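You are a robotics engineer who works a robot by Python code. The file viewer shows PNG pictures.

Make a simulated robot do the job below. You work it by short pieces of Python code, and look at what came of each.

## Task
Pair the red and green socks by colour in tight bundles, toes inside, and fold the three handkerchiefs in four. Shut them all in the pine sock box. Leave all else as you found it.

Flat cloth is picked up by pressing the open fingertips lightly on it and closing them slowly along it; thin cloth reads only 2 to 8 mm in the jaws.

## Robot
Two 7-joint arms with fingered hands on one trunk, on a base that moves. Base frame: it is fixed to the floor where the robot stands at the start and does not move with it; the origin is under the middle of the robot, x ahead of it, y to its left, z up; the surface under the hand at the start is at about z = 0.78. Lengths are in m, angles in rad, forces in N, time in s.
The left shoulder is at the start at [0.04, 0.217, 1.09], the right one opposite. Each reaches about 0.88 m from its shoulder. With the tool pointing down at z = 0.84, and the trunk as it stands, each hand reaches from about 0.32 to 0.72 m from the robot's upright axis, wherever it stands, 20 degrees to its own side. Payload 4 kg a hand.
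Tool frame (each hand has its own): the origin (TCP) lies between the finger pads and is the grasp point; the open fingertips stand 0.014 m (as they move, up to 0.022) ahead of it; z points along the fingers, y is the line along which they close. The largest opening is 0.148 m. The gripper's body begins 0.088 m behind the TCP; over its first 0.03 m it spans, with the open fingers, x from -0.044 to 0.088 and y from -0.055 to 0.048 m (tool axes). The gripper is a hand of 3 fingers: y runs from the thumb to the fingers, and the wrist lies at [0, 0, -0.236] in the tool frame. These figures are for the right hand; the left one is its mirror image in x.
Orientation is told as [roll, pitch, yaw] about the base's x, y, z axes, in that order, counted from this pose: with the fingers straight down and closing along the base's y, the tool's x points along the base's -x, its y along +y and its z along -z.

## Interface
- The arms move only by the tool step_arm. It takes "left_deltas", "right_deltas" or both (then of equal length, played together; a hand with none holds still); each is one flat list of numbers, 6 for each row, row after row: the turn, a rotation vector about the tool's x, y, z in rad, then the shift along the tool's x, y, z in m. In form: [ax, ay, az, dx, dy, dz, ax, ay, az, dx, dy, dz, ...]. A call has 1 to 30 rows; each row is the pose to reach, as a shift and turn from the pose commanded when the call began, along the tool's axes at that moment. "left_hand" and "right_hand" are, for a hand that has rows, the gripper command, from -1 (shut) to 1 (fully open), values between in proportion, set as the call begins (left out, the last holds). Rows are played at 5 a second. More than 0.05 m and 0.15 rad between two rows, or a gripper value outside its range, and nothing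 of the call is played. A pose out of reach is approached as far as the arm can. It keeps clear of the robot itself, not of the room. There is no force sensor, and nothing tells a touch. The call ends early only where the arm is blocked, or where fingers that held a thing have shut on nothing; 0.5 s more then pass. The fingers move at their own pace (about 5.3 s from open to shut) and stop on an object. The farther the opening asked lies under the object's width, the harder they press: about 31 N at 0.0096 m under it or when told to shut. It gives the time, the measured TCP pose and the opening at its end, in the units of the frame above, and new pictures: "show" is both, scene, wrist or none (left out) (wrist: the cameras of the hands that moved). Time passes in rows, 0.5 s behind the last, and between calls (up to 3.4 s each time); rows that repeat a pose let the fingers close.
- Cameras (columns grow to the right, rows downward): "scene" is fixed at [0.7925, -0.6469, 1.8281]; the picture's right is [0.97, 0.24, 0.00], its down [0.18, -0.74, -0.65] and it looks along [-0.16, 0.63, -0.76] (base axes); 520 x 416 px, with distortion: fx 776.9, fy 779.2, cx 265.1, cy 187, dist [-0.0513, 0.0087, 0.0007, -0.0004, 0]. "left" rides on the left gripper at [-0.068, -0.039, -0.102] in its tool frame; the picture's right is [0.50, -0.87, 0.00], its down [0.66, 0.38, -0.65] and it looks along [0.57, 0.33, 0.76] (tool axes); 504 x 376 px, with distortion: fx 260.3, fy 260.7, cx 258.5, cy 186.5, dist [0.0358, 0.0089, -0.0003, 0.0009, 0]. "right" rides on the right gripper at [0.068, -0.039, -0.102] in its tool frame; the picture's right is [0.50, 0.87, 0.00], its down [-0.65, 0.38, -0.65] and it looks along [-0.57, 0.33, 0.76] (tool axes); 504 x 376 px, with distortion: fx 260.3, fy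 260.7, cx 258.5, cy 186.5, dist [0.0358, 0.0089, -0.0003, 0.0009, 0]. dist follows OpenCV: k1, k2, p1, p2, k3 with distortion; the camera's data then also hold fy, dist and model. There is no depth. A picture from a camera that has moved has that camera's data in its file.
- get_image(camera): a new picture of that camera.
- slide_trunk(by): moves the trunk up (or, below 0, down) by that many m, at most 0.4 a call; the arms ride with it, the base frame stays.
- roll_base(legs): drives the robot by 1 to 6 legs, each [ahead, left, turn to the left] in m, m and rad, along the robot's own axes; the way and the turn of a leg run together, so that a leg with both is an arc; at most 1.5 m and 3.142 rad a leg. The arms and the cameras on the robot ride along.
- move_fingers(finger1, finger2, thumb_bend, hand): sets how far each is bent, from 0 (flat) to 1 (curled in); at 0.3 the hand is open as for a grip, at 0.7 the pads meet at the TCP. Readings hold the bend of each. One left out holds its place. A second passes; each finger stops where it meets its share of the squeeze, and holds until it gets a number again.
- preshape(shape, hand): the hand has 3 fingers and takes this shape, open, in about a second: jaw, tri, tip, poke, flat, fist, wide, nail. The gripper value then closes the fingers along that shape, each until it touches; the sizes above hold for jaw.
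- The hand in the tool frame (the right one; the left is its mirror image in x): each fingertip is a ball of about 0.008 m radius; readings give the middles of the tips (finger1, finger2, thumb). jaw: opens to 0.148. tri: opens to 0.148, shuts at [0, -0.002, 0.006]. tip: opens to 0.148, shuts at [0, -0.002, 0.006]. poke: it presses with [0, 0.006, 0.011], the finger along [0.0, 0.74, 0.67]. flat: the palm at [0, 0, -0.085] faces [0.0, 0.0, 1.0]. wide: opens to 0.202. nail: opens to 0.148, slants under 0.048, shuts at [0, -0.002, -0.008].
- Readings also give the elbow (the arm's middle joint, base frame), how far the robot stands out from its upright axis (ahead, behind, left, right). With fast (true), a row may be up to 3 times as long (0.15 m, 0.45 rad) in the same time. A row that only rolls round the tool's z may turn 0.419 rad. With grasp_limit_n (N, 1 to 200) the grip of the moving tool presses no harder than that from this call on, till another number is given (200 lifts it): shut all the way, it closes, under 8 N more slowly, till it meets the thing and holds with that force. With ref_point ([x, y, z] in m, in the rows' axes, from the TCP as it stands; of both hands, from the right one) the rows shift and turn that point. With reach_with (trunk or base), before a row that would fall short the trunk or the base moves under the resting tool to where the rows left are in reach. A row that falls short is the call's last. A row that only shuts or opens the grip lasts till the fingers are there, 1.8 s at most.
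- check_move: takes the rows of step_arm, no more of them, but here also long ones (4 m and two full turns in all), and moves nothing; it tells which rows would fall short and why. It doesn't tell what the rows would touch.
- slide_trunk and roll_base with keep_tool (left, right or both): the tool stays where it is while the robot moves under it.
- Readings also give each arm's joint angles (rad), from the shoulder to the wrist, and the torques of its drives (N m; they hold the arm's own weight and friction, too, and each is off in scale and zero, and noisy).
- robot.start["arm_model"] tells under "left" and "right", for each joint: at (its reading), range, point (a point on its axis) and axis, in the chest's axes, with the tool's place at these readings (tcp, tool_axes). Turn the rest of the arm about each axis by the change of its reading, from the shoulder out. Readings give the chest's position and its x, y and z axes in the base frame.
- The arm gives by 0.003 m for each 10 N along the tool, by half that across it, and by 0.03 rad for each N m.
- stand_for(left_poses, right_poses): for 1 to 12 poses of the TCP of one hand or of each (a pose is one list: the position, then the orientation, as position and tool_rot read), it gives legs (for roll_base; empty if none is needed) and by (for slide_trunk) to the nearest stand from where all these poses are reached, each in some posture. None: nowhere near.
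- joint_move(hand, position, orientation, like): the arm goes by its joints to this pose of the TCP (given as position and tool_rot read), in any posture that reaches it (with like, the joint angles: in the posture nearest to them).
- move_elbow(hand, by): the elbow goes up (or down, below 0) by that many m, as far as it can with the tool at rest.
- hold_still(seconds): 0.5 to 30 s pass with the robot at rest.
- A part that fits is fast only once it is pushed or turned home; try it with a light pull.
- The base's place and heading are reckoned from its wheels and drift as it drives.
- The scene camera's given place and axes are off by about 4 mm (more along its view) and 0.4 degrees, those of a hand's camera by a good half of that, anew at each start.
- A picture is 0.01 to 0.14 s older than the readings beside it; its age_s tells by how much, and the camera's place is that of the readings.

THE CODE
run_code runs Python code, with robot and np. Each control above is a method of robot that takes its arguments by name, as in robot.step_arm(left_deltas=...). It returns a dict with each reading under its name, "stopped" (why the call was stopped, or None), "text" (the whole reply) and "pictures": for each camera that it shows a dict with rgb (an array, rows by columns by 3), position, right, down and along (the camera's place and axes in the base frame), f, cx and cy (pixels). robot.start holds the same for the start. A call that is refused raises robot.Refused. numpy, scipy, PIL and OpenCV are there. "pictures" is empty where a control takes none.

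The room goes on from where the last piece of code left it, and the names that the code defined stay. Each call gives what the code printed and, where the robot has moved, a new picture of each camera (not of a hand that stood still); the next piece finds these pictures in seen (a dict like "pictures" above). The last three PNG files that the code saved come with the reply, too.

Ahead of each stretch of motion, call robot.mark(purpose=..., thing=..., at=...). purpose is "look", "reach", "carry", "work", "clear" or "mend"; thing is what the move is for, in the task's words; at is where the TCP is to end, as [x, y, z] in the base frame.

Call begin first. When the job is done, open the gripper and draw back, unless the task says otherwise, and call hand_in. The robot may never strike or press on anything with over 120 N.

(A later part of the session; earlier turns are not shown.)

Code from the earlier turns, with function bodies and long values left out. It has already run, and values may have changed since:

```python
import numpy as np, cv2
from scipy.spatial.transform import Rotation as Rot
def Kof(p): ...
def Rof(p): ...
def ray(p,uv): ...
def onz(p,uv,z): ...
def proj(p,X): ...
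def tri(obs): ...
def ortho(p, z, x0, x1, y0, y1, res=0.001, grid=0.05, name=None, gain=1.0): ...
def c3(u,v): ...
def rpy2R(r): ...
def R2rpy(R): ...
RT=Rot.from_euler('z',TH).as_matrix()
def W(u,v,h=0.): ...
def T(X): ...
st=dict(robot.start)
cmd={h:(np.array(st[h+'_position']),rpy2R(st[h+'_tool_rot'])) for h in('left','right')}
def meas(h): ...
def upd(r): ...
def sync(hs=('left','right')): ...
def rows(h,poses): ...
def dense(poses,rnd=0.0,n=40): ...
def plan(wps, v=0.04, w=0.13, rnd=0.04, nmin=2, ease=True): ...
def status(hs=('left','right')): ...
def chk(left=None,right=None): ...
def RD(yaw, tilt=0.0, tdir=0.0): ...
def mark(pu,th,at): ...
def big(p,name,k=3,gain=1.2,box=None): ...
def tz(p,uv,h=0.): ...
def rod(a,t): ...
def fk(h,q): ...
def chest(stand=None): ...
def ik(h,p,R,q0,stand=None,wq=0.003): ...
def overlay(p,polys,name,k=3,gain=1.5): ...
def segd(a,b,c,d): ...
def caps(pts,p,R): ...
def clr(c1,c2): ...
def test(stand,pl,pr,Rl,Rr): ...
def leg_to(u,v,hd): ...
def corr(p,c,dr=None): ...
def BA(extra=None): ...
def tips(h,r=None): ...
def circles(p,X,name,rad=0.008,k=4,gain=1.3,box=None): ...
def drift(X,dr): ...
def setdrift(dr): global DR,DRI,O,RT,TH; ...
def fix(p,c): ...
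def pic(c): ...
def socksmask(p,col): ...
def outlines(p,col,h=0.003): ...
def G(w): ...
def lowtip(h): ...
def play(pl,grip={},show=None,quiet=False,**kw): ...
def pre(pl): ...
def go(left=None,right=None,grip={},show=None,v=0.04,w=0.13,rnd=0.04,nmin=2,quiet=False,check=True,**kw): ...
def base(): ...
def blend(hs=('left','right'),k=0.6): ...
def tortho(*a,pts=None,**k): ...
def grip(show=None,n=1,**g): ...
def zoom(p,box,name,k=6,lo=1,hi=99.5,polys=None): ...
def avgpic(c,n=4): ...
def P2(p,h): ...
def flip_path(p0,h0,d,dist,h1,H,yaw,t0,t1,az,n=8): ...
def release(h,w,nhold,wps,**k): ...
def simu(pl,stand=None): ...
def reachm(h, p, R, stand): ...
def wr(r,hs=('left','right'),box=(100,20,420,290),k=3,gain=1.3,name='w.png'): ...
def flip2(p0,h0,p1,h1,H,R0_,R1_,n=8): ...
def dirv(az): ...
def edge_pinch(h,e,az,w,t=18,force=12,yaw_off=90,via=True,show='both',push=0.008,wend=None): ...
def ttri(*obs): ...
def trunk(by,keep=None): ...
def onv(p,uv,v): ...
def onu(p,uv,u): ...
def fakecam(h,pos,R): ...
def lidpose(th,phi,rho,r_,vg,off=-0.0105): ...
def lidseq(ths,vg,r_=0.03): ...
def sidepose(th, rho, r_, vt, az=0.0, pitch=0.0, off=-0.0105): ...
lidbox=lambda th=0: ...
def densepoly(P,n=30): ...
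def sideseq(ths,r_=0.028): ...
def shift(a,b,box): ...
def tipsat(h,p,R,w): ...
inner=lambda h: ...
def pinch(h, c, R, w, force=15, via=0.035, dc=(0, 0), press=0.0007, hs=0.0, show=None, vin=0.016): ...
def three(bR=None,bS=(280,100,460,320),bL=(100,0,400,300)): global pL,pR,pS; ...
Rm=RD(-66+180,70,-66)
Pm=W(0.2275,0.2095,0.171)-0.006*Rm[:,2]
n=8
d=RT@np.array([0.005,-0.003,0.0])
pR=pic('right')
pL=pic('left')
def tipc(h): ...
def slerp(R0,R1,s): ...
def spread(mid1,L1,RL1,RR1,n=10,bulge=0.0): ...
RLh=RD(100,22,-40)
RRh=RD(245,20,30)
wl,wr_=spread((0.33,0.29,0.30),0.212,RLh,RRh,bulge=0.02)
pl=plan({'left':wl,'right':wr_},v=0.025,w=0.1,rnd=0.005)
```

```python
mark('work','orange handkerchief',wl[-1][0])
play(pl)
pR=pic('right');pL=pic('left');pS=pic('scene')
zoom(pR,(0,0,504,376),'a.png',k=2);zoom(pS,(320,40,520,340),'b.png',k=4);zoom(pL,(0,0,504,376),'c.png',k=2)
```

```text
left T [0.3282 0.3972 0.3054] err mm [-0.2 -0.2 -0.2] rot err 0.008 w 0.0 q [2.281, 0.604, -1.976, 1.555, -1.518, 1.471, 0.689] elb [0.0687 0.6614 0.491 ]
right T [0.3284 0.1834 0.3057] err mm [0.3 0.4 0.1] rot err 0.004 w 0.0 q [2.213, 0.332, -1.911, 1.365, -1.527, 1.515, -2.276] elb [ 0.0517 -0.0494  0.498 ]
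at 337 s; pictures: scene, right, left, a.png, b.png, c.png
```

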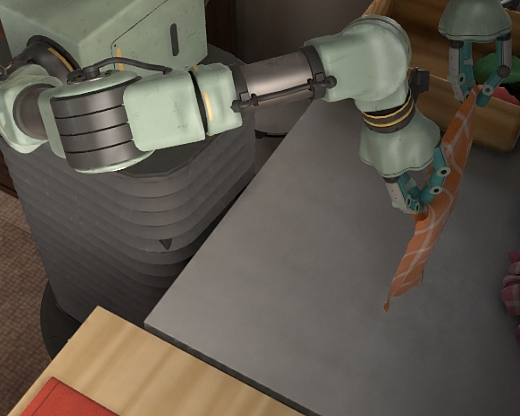

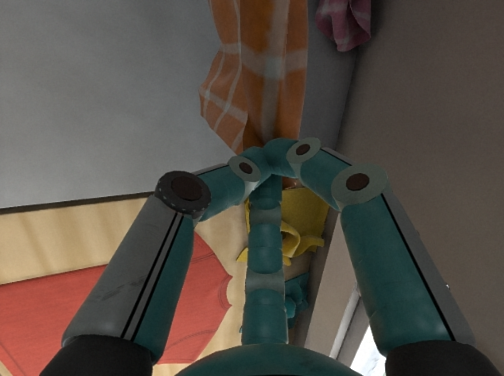

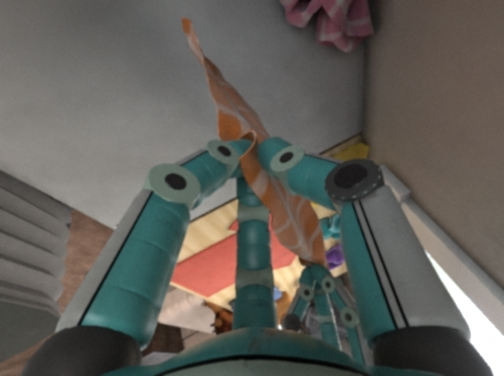

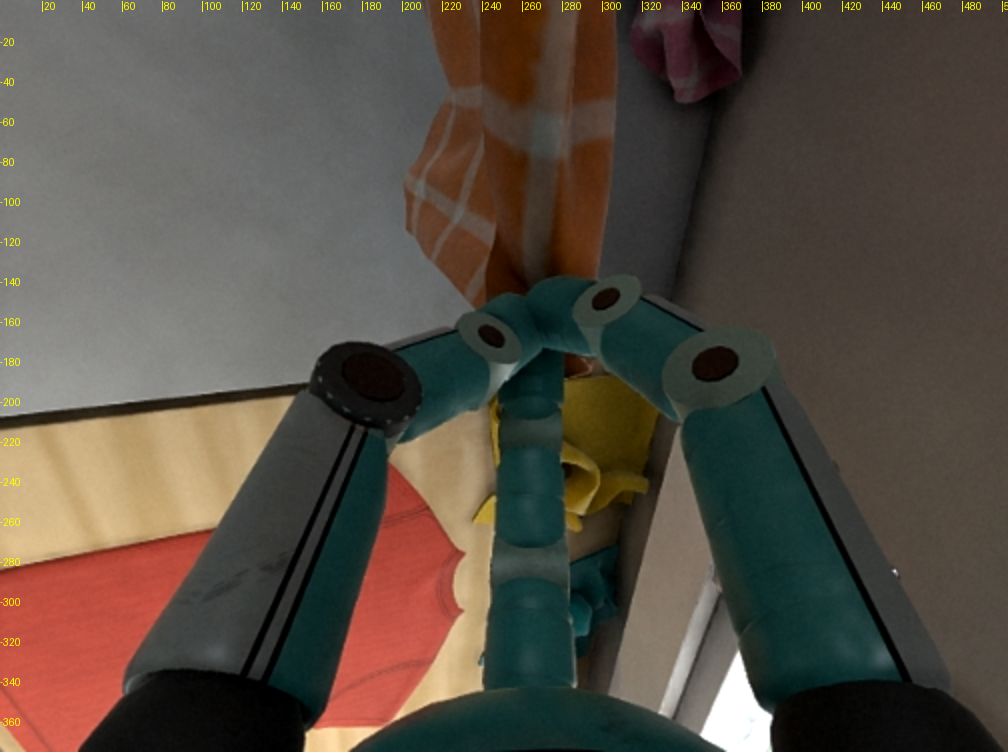

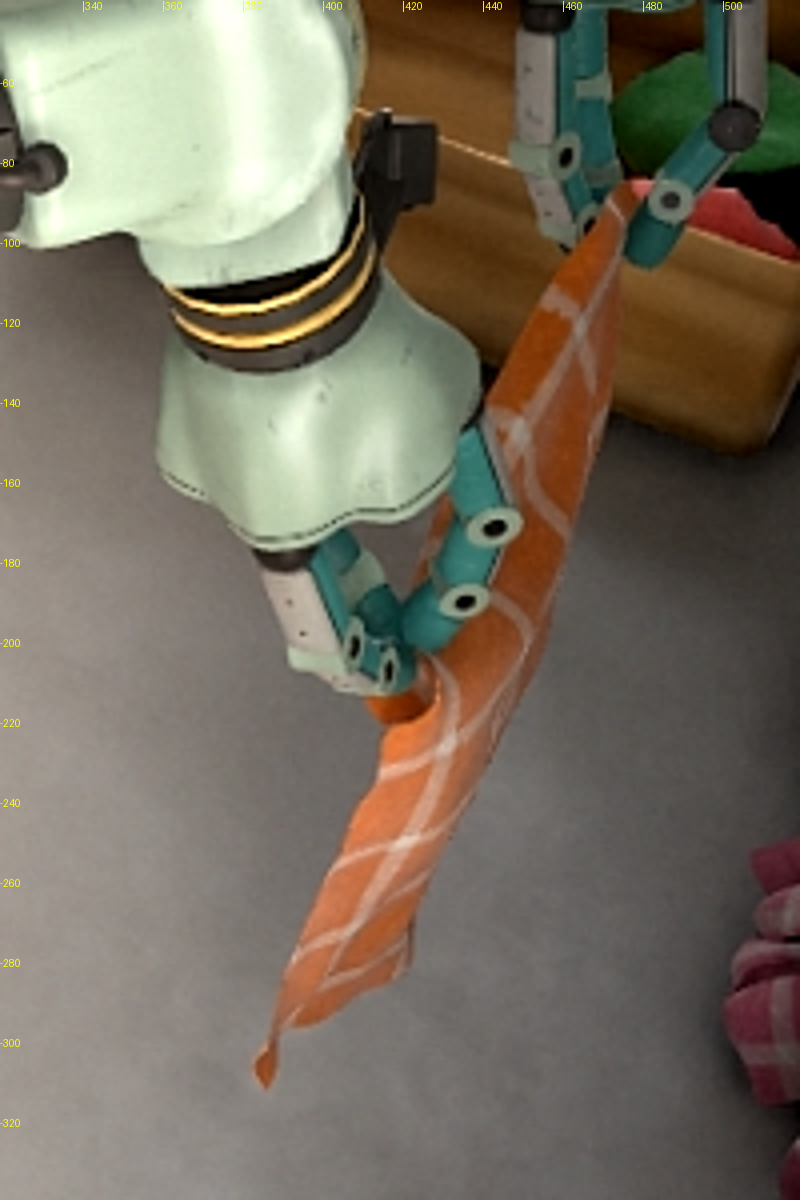

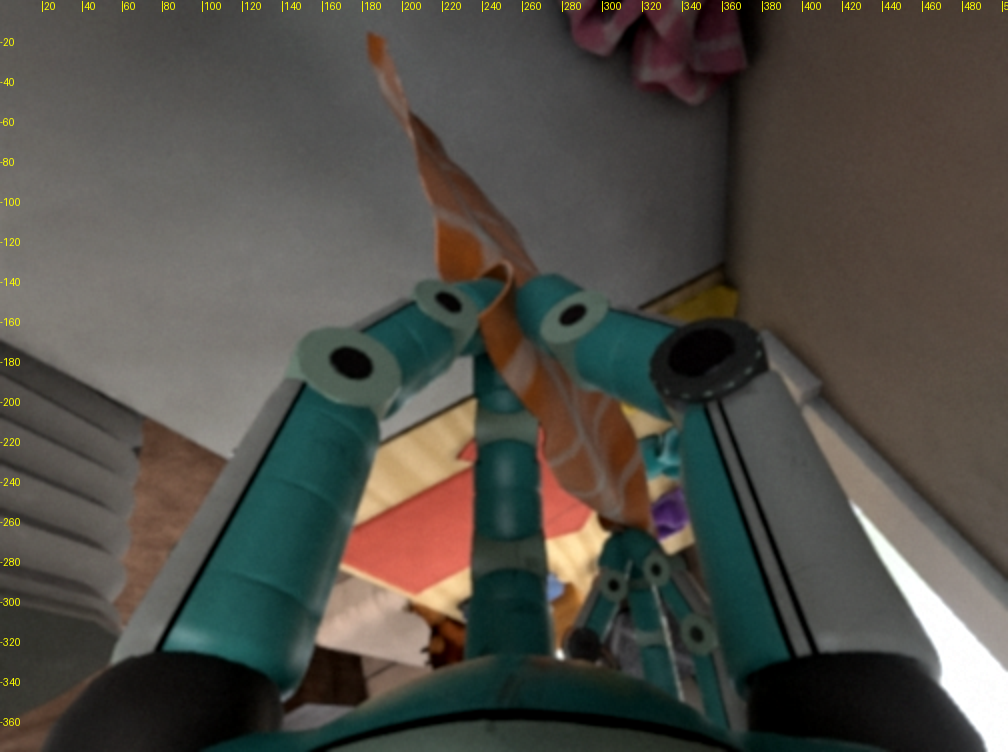

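```python
ttri((pS,(385,311)),(pR,(202,113)))
for h in(0.04,0.06,0.08):print(tz(pL,(186,16),h),tz(pS,(385,311),h))
```

```text
[0.3283 0.1527 0.0796] [array([0.1, 0. ]), array([-0.2,  0. ])]
[0.3392 0.3866 0.04  ] [0.3222 0.1772 0.04  ]
[0.3386 0.3928 0.06  ] [0.3252 0.1648 0.06  ]
[0.3381 0.399  0.08  ] [0.3282 0.1524 0.08  ]
at 337 s; pictures: none, as the robot has not moved
```

```python
def duo(path,RLs,RRs,L=0.212,vm=0.29,sk=0.0):
    # path: (u,h) of the tips; returns waypoints of both hands
    wl=[];wr_=[]
    for i,(u,h) in enumerate(path):
        Rl=RLs[i] if isinstance(RLs,list) else RLs;Rr=RRs[i] if isinstance(RRs,list) else RRs
        wl.append((W(u+sk,vm+L/2,h)-0.006*Rl[:,2],Rl));wr_.append((W(u-sk,vm-L/2,h)-0.006*Rr[:,2],Rr))
    return wl,wr_
RL2=RD(95,15,-50);RR2=RD(245,15,40)
wl,wr_=duo([(0.21,0.275),(0.205,0.24),(0.245,0.20),(0.365,0.112)],[RLh,RLh,RLh,RL2],[RRh,RRh,RRh,RR2])
mark('work','orange handkerchief',wl[-1][0])
go(left=wl,right=wr_,v=0.018,rnd=0.015)
pR=pic('right');pL=avgpic('left');pS=avgpic('scene')
tortho(pS,0.002,0.12,0.44,0.08,0.48,0.0004,0.02,'a.png',1.4);tortho(pL,0.002,0.12,0.44,0.08,0.48,0.0004,0.02,'b.png',1.4);tortho(pR,0.002,0.12,0.44,0.08,0.48,0.0004,0.02,'c.png',1.4)
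```

```text
left T [0.3644 0.397  0.1175] err mm [ 0.3 -0.2 -0.3] rot err 0.005 w 0.0 q [1.953, 0.55, -2.063, 1.489, -1.571, 1.243, 0.646] elb [0.1269 0.6396 0.4   ]
right T [0.3639 0.1838 0.1179] err mm [0.3 0.7 0.1] rot err 0.003 w 0.0 q [1.885, 0.291, -1.977, 1.316, -1.6, 1.292, -2.208] elb [ 0.1075 -0.0408  0.391 ]
at 342 s; pictures: scene, right, left, a.png, b.png, c.png
```

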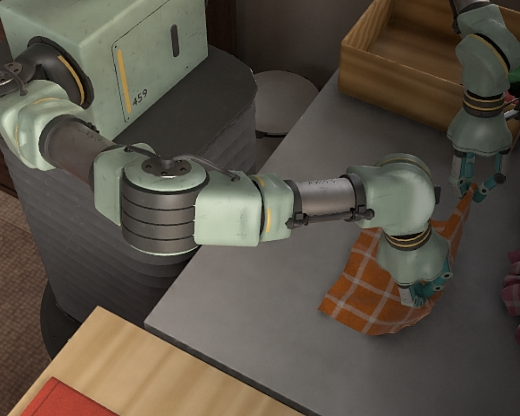

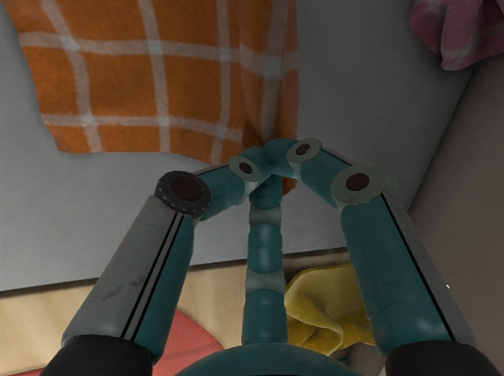

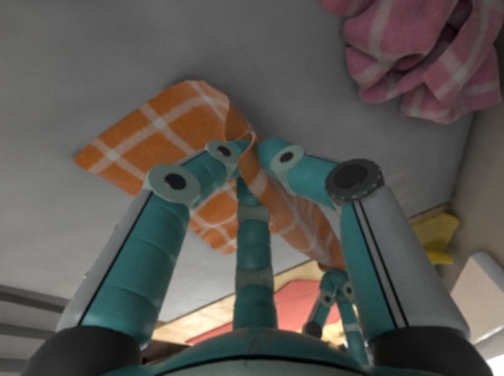

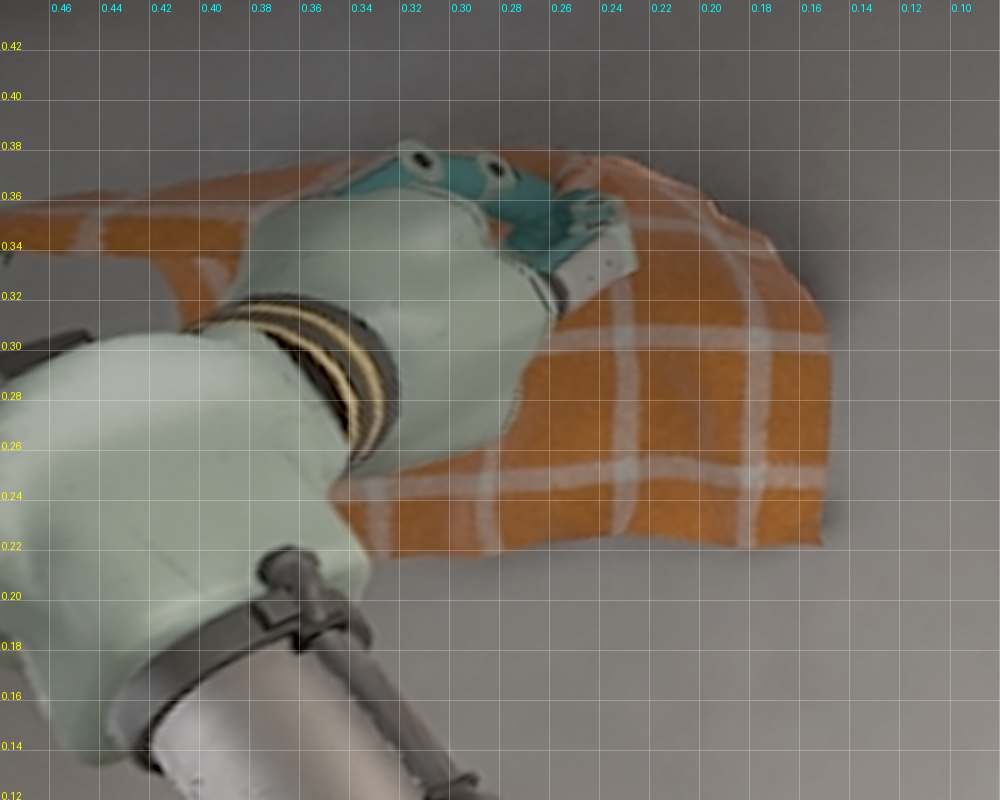

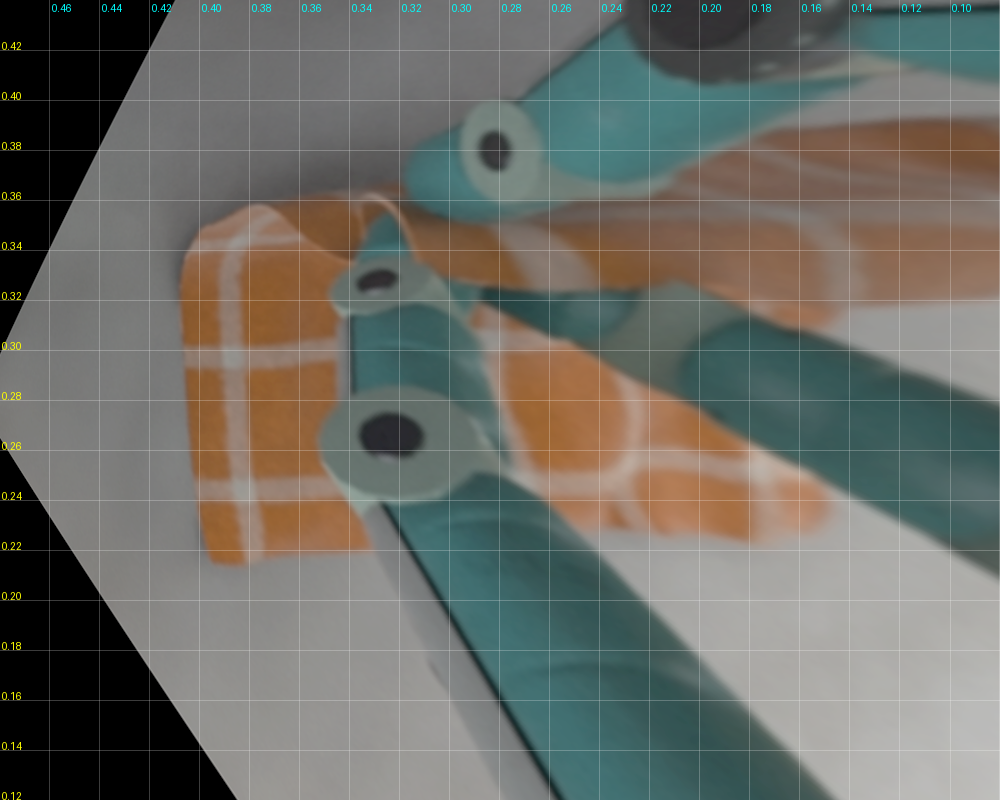

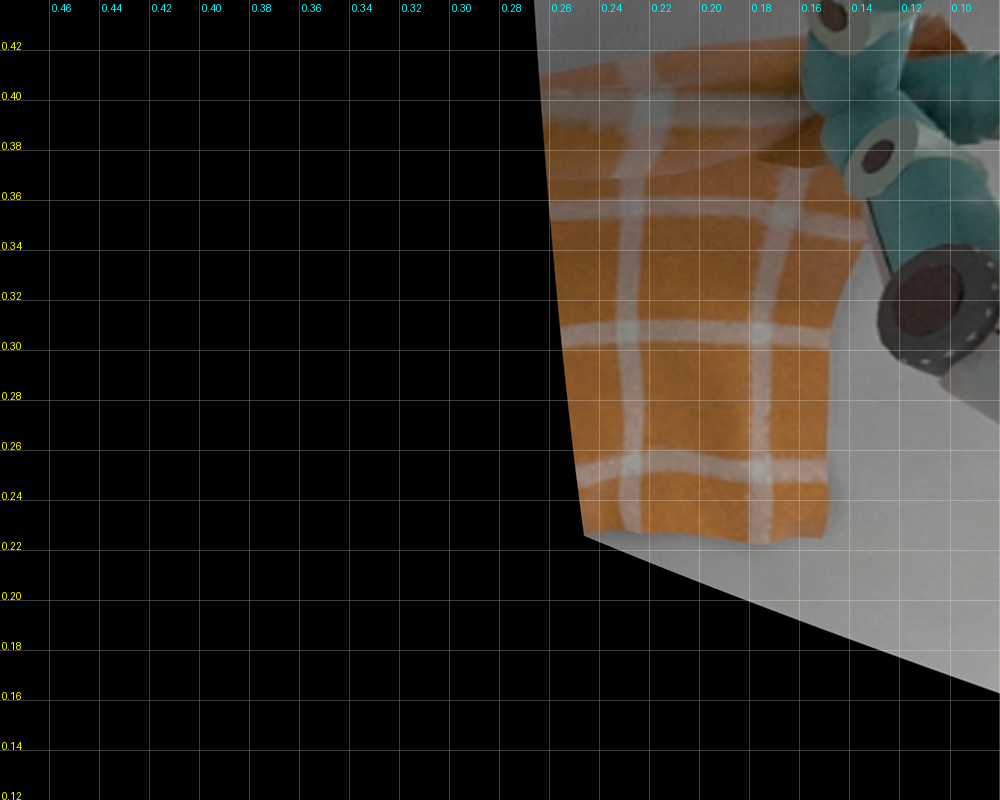

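```python
RL3=RD(95,24,-25);RR3=RD(245,24,15)
def at(u,v,h,R): return (W(u,v,h)-0.006*R[:,2],R)
wl=[at(0.325,0.395,0.104,RL2),at(0.28,0.393,0.075,RL3),at(0.247,0.391,0.04,RL3),at(0.232,0.3905,0.017,RL3)]
wr_=[at(0.328,0.183,0.104,RR2),at(0.285,0.181,0.075,RR3),at(0.254,0.179,0.04,RR3),at(0.239,0.1785,0.017,RR3)]
mark('work','orange handkerchief',wl[-1][0])
go(left=wl,right=wr_,v=0.016,rnd=0.02)
print(lowtip('left'),lowtip('right'))
def tri3(h=0.004,u0=0.14,u1=0.40,v0=0.10,v1=0.46,res=0.0003,g=1.4):
    global pR,pS,pL
    pR=avgpic('right');pL=avgpic('left');pS=avgpic('scene')
    for p,n in((pS,'a.png'),(pL,'b.png'),(pR,'c.png')):tortho(p,h,u0,u1,v0,v1,res,0.02,n,g)
tri3()
```

```text
left T [0.23   0.3912 0.0218] err mm [ 0.1 -0.4 -0.7] rot err 0.006 w 0.0 q [1.878, 0.656, -2.204, 2.236, -2.429, 1.122, 1.644] elb [0.1174 0.6764 0.368 ]
right T [0.2369 0.1789 0.0233] err mm [0.5 0.9 0.8] rot err 0.002 w 0.0 q [1.857, 0.41, -2.152, 2.084, -2.356, 1.129, -1.23] elb [ 0.0948 -0.0839  0.374 ]
[0.0045 0.0065 0.0099] [0.012  0.0086 0.0076]
at 345 s; pictures: scene, right, left, a.png, b.png, c.png
```

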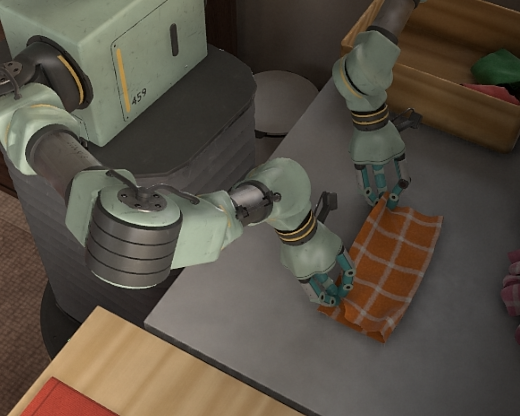

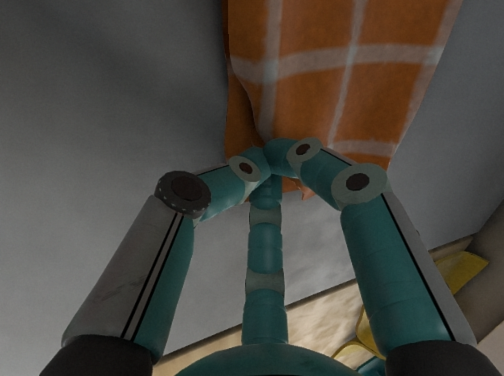

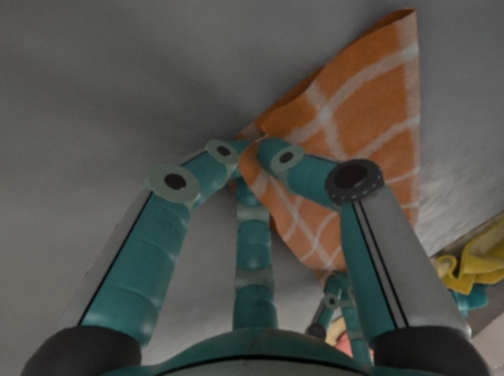

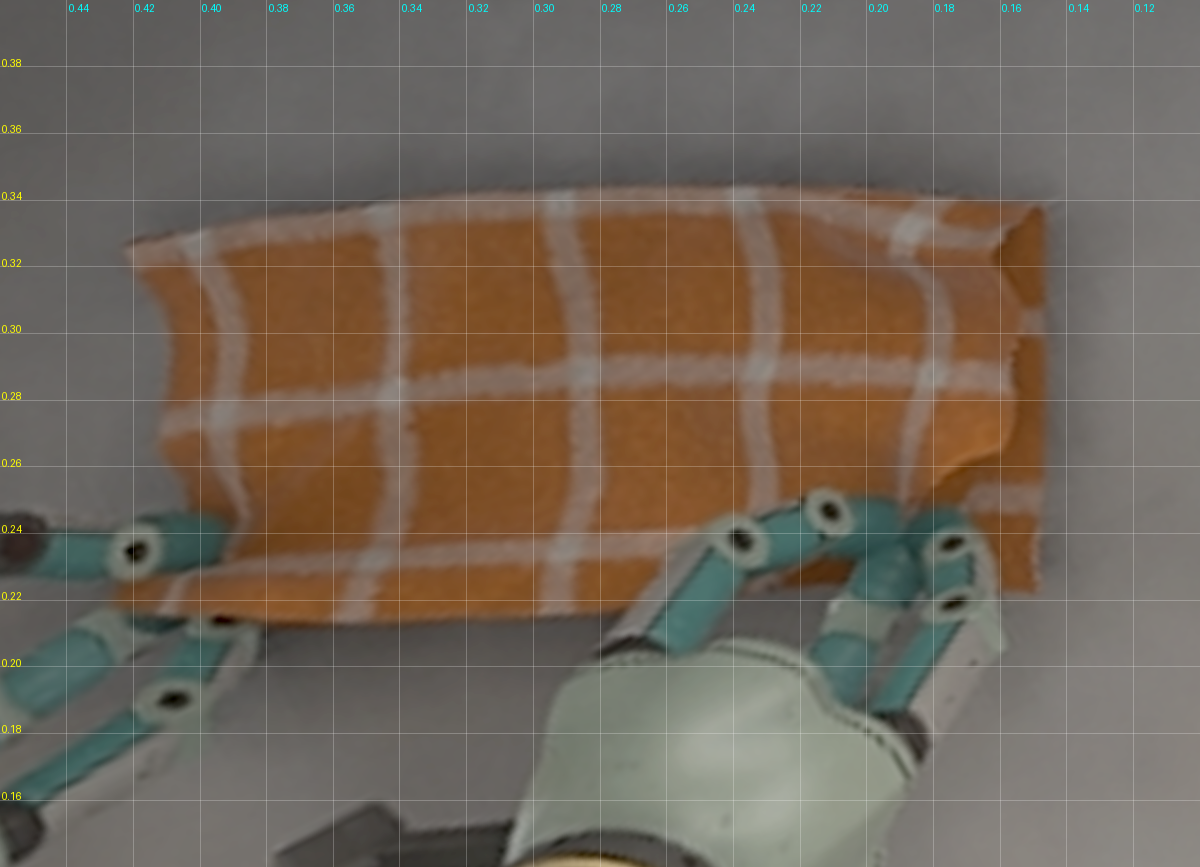

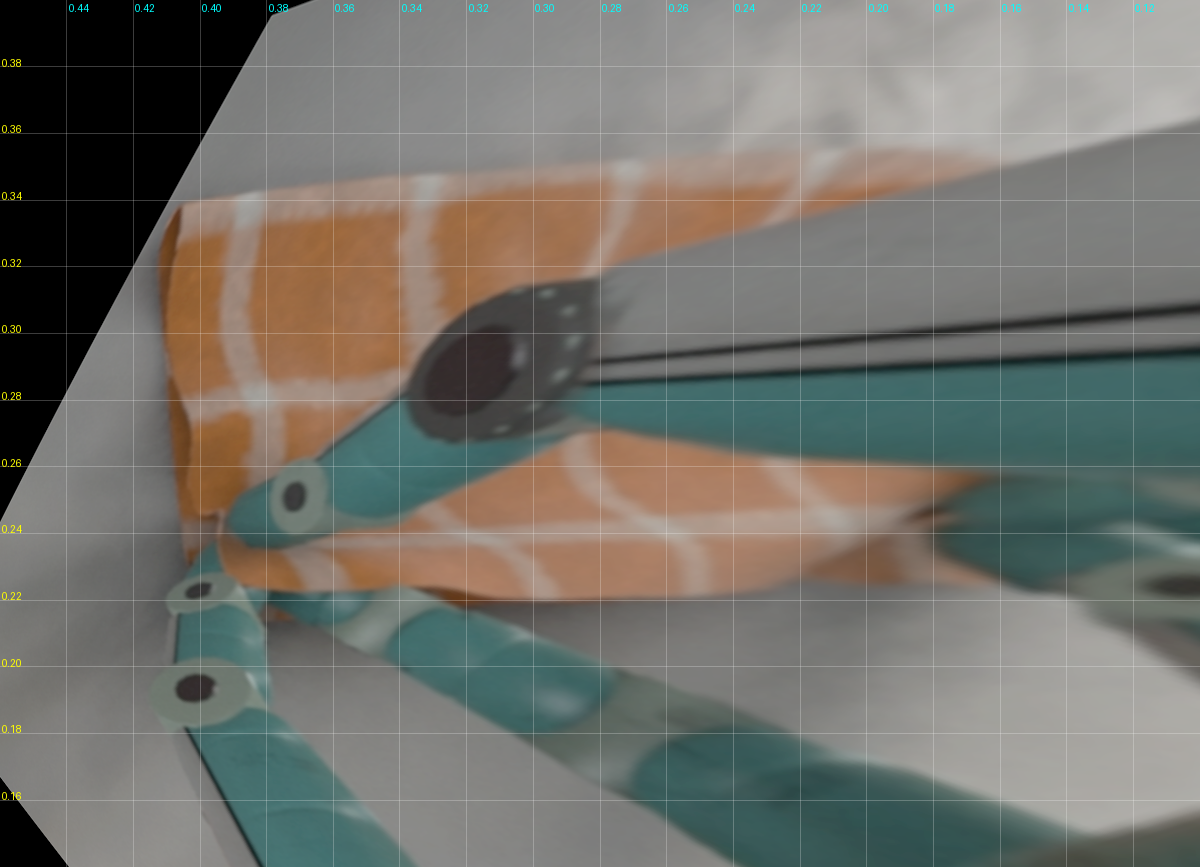

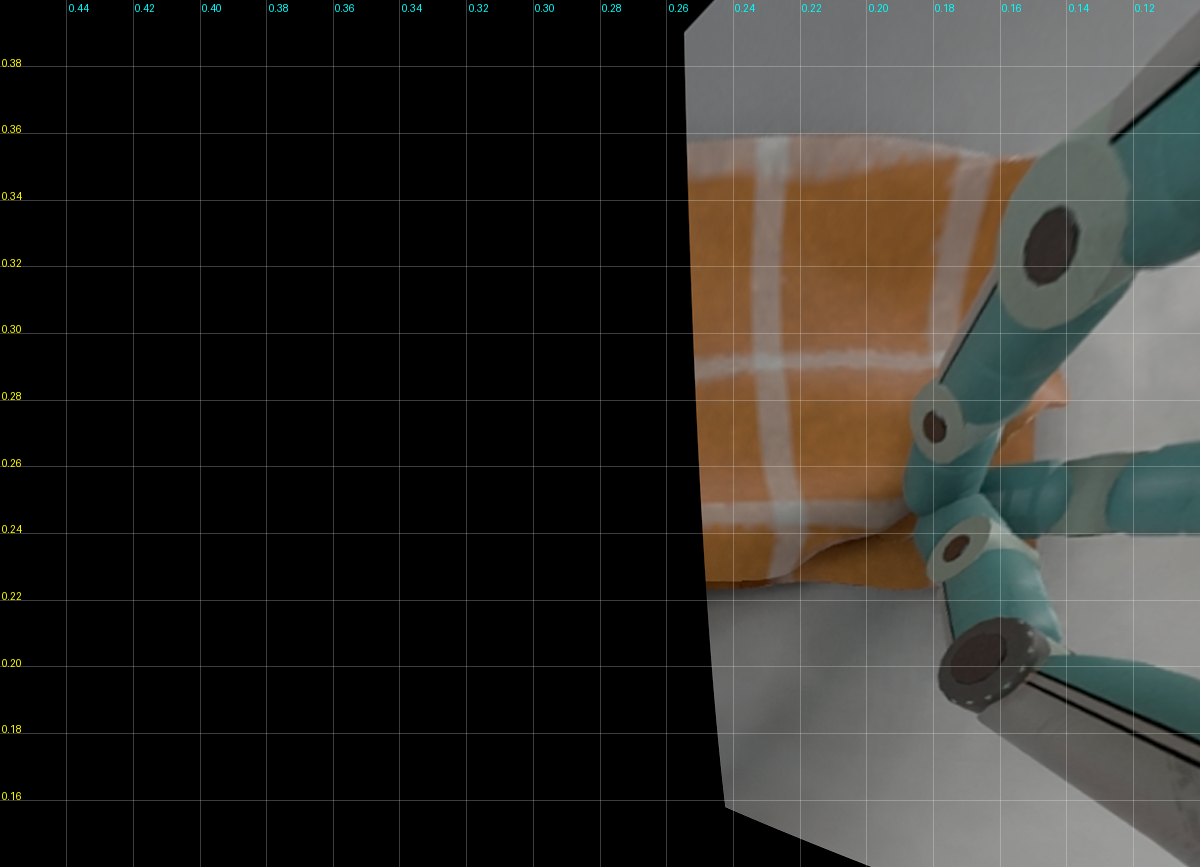

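```python
mark('clear','orange handkerchief',W(0.25,0.43,0.09))
def seg(h,a,b,n):
    return [(a[0]+(b[0]-a[0])*s,slerp(a[1],b[1],s)) for s in np.linspace(1/n,1,n)]
def chain(pl1,wps,**k):
    c0=dict(cmd)
    for h in pl1: cmd[h]=pl1[h][-1]
    try: pl2=plan(wps,**k)
    finally: cmd.update(c0)
    return {h:pl1[h]+pl2[h] for h in pl1}
a=at(0.229,0.392,0.022,RL3);b=at(0.234,0.174,0.022,RR3)
pl1={'left':[cmd['left']]+seg('left',cmd['left'],a,5),'right':[cmd['right']]+seg('right',cmd['right'],b,5)}
RE=RD(0,18,-90)
pl=chain(pl1,{'left':[at(0.21,0.402,0.04,RL3),at(0.225,0.42,0.075,RD(60,20,-50)),at(0.27,0.435,0.085,RE)],
              'right':[at(0.217,0.156,0.036,RR3),at(0.21,0.12,0.10,RD(215,22,15)),at(0.27,0.05,0.16,RD(150,25,25))]},v=0.025,w=0.12,rnd=0.02)
print(len(pl['left']));assert pre(pl)
play(pl,grip={'left':G(0.04),'right':G(0.04)})
tri3()
```

```text
24
left T [0.2704 0.437  0.0905] err mm [ 0.4  0.1 -0.2] rot err 0.005 w 0.0403 q [1.988, 0.771, -2.142, 1.766, -1.429, 1.176, -1.031] elb [0.0877 0.7116 0.39  ]
right T [0.2684 0.0499 0.1651] err mm [ 1.   0.7 -0.3] rot err 0.002 w 0.0403 q [1.972, 0.845, -1.845, 1.96, -1.944, 1.337, -0.37] elb [-0.004  -0.2077  0.387 ]
at 352 s; pictures: scene, right, left, a.png, b.png, c.png
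```

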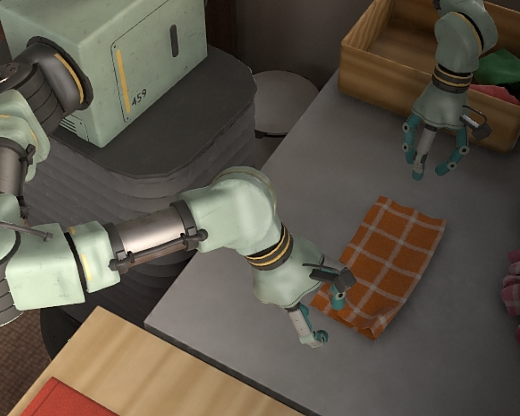

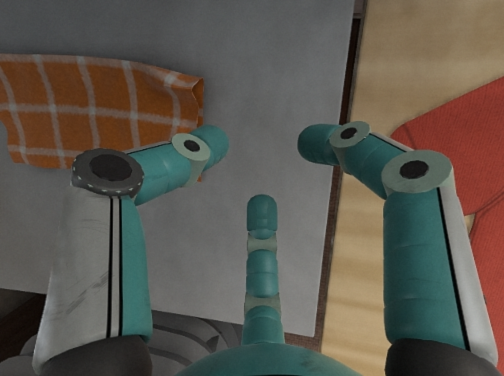

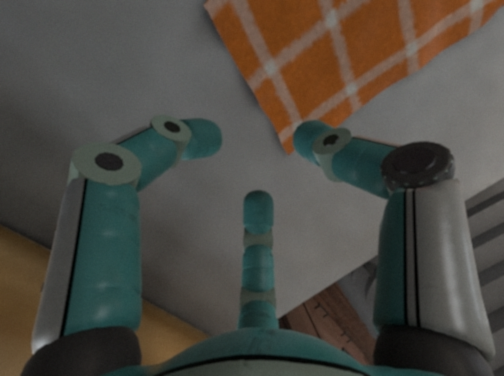

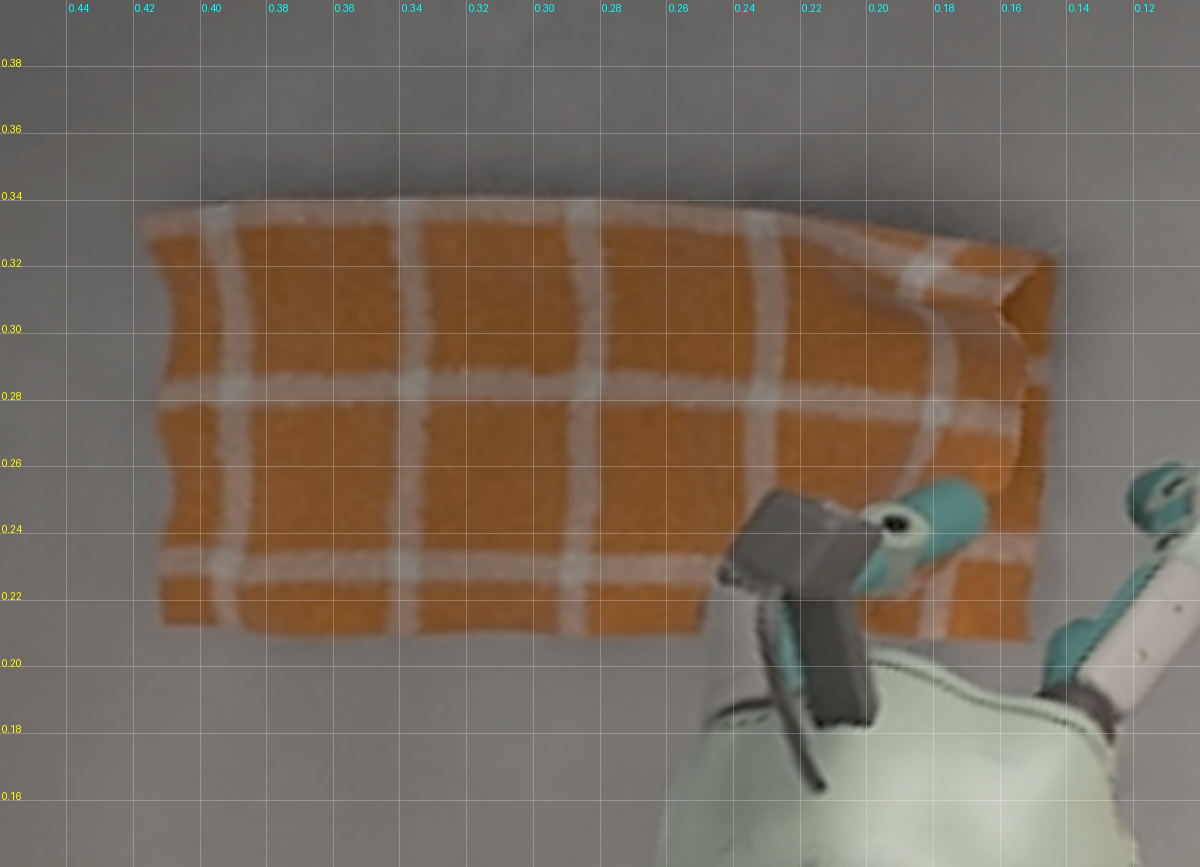

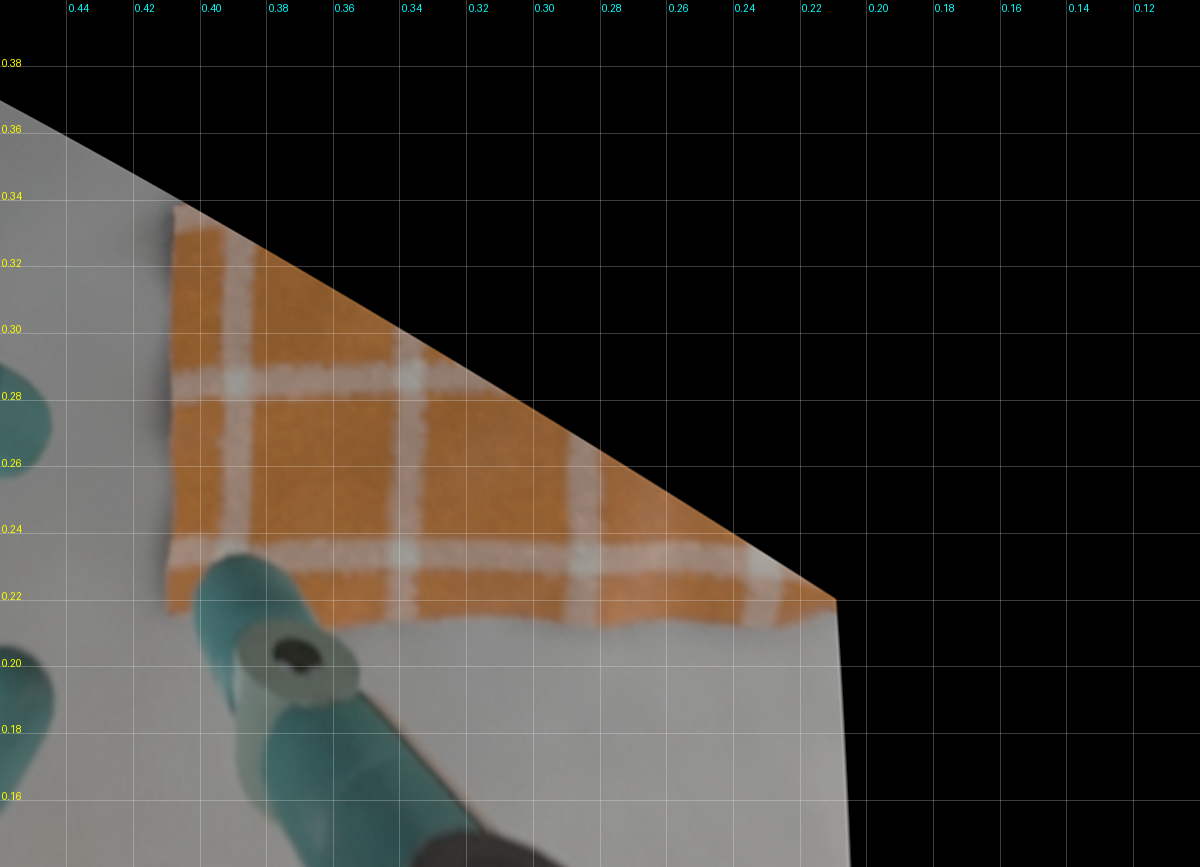

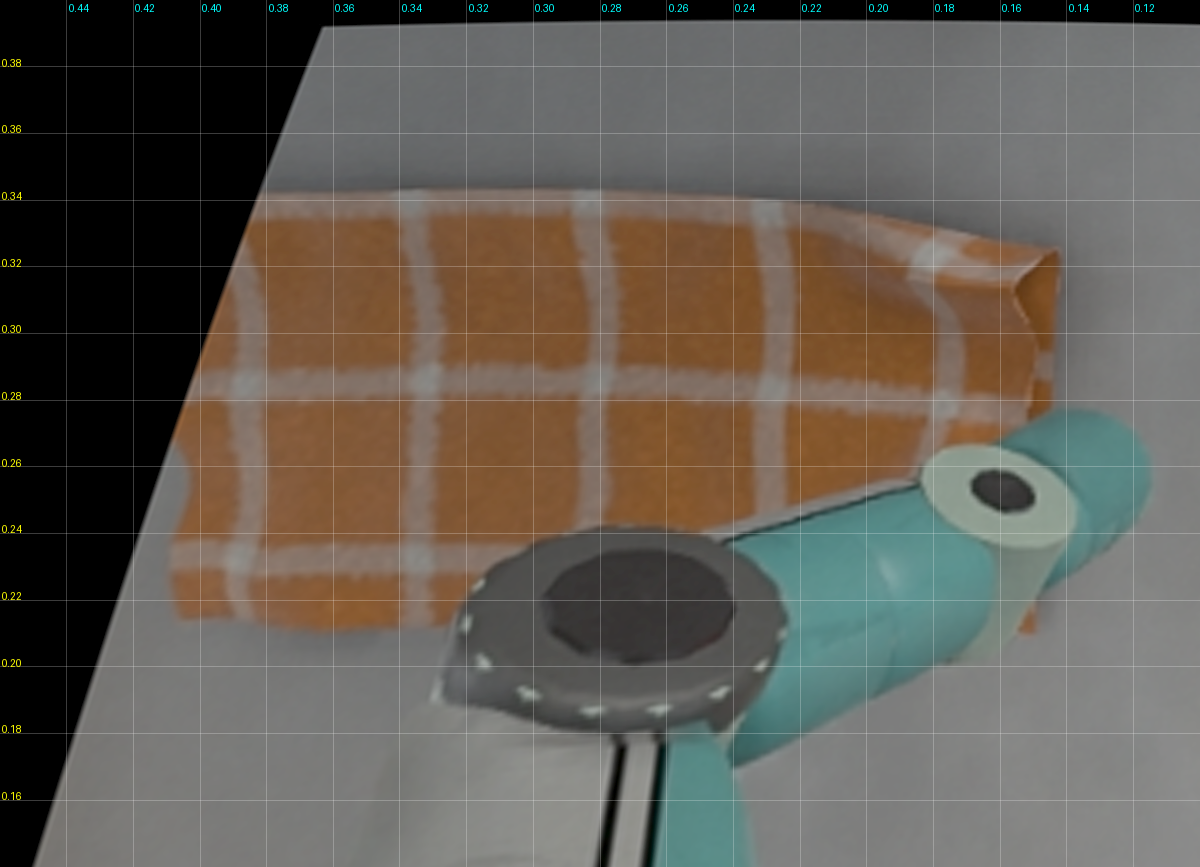

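```python
zoom(pS,(290,270,400,350),'a.png',k=12);zoom(pR,(110,50,260,210),'b.png',k=7)
```

```text
at 352 s; pictures: a.png, b.png
```

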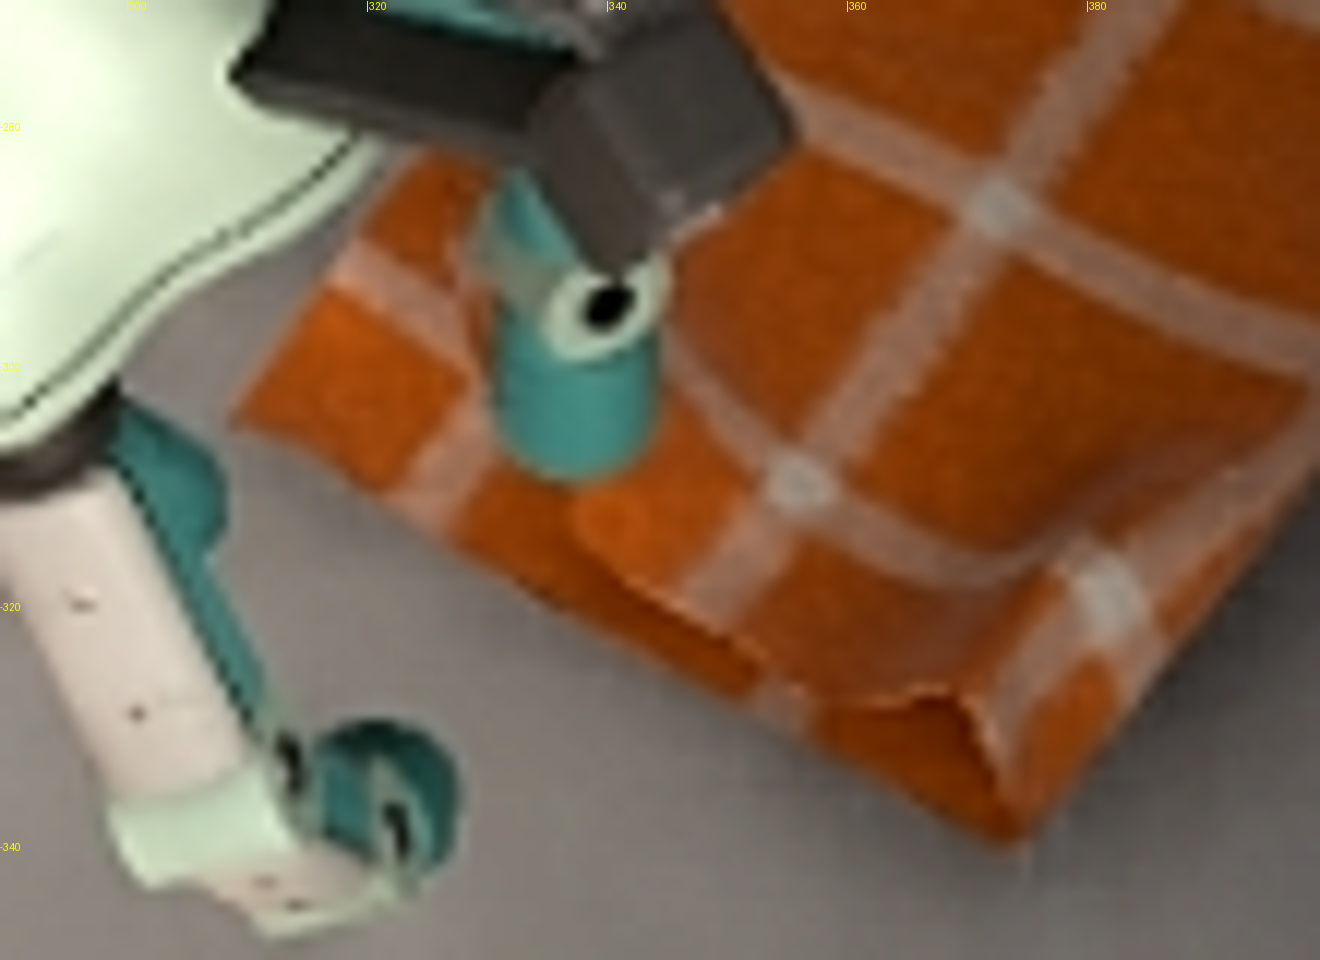

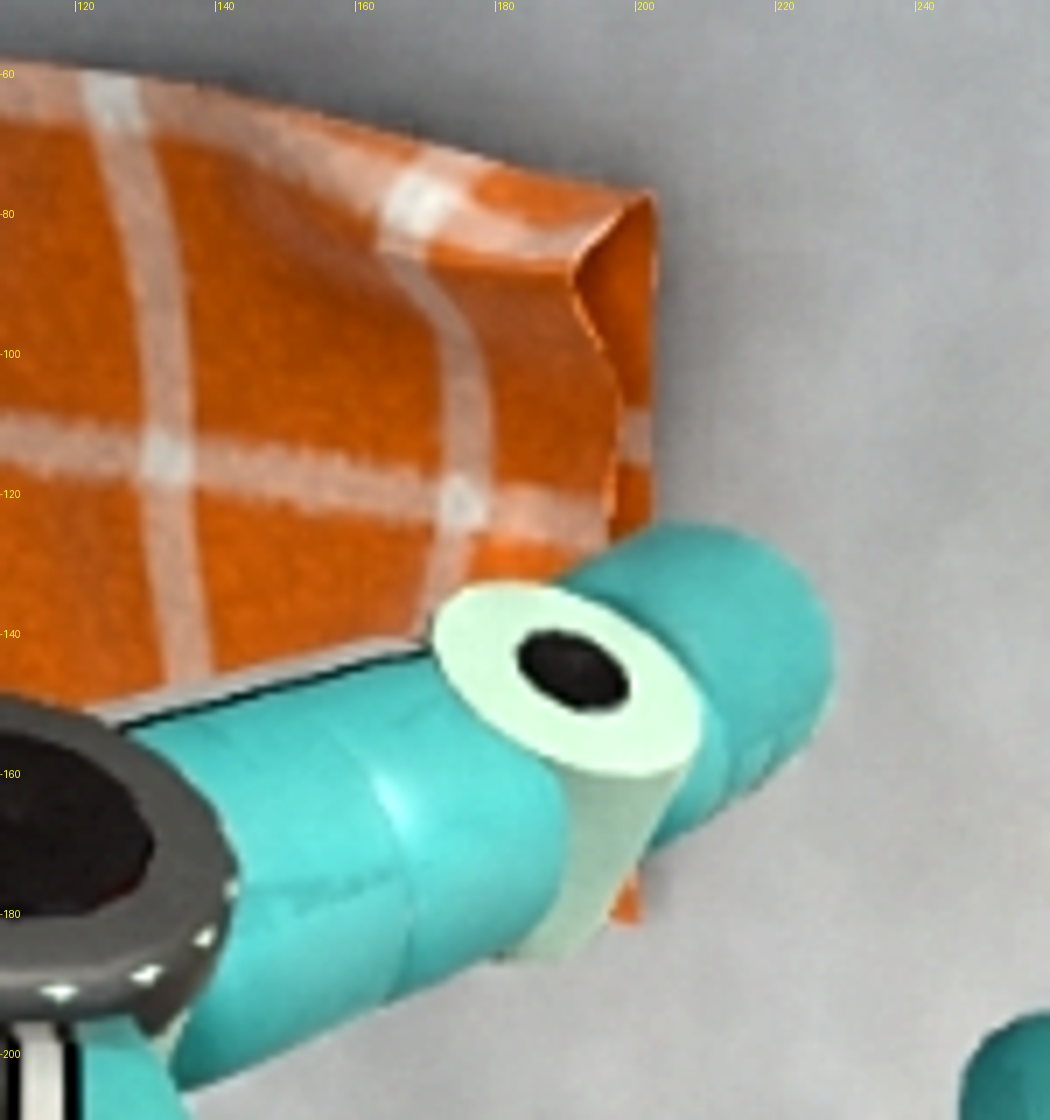

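```python
RP=RD(178,4,88)
mark('reach','orange handkerchief',W(0.268,0.152,0.016))
go(left=[(W(0.25,0.49,0.17),RD(50,15,-80)),(W(0.20,0.62,0.24),RD(110,10,-45))],right=[(W(0.27,0.11,0.11),RD(168,12,60)),(W(0.268,0.148,0.055),RP)],grip={'right':G(0.045)},v=0.035,w=0.14)
pR=avgpic('right');tortho(pR,0.004,0.18,0.36,0.10,0.26,0.0002,0.02,'a.png',1.4)
pS=avgpic('scene');tortho(pS,0.004,0.18,0.36,0.10,0.44,0.0003,0.02,'b.png',1.4)
```

```text
left T [0.2    0.62   0.2393] err mm [ 0.   0.  -0.7] rot err 0.001 w 0.0403 q [2.499, 1.166, -2.173, 1.908, -1.763, 1.869, 0.501] elb [-0.0535  0.8128  0.416 ]
right T [0.2689 0.1495 0.0553] err mm [1.2 1.2 0.3] rot err 0.004 w 0.045 q [1.792, 0.415, -1.944, 1.59, -1.747, 1.45, -0.935] elb [ 0.0987 -0.0828  0.358 ]
at 357 s; pictures: scene, right, left, a.png, b.png
```

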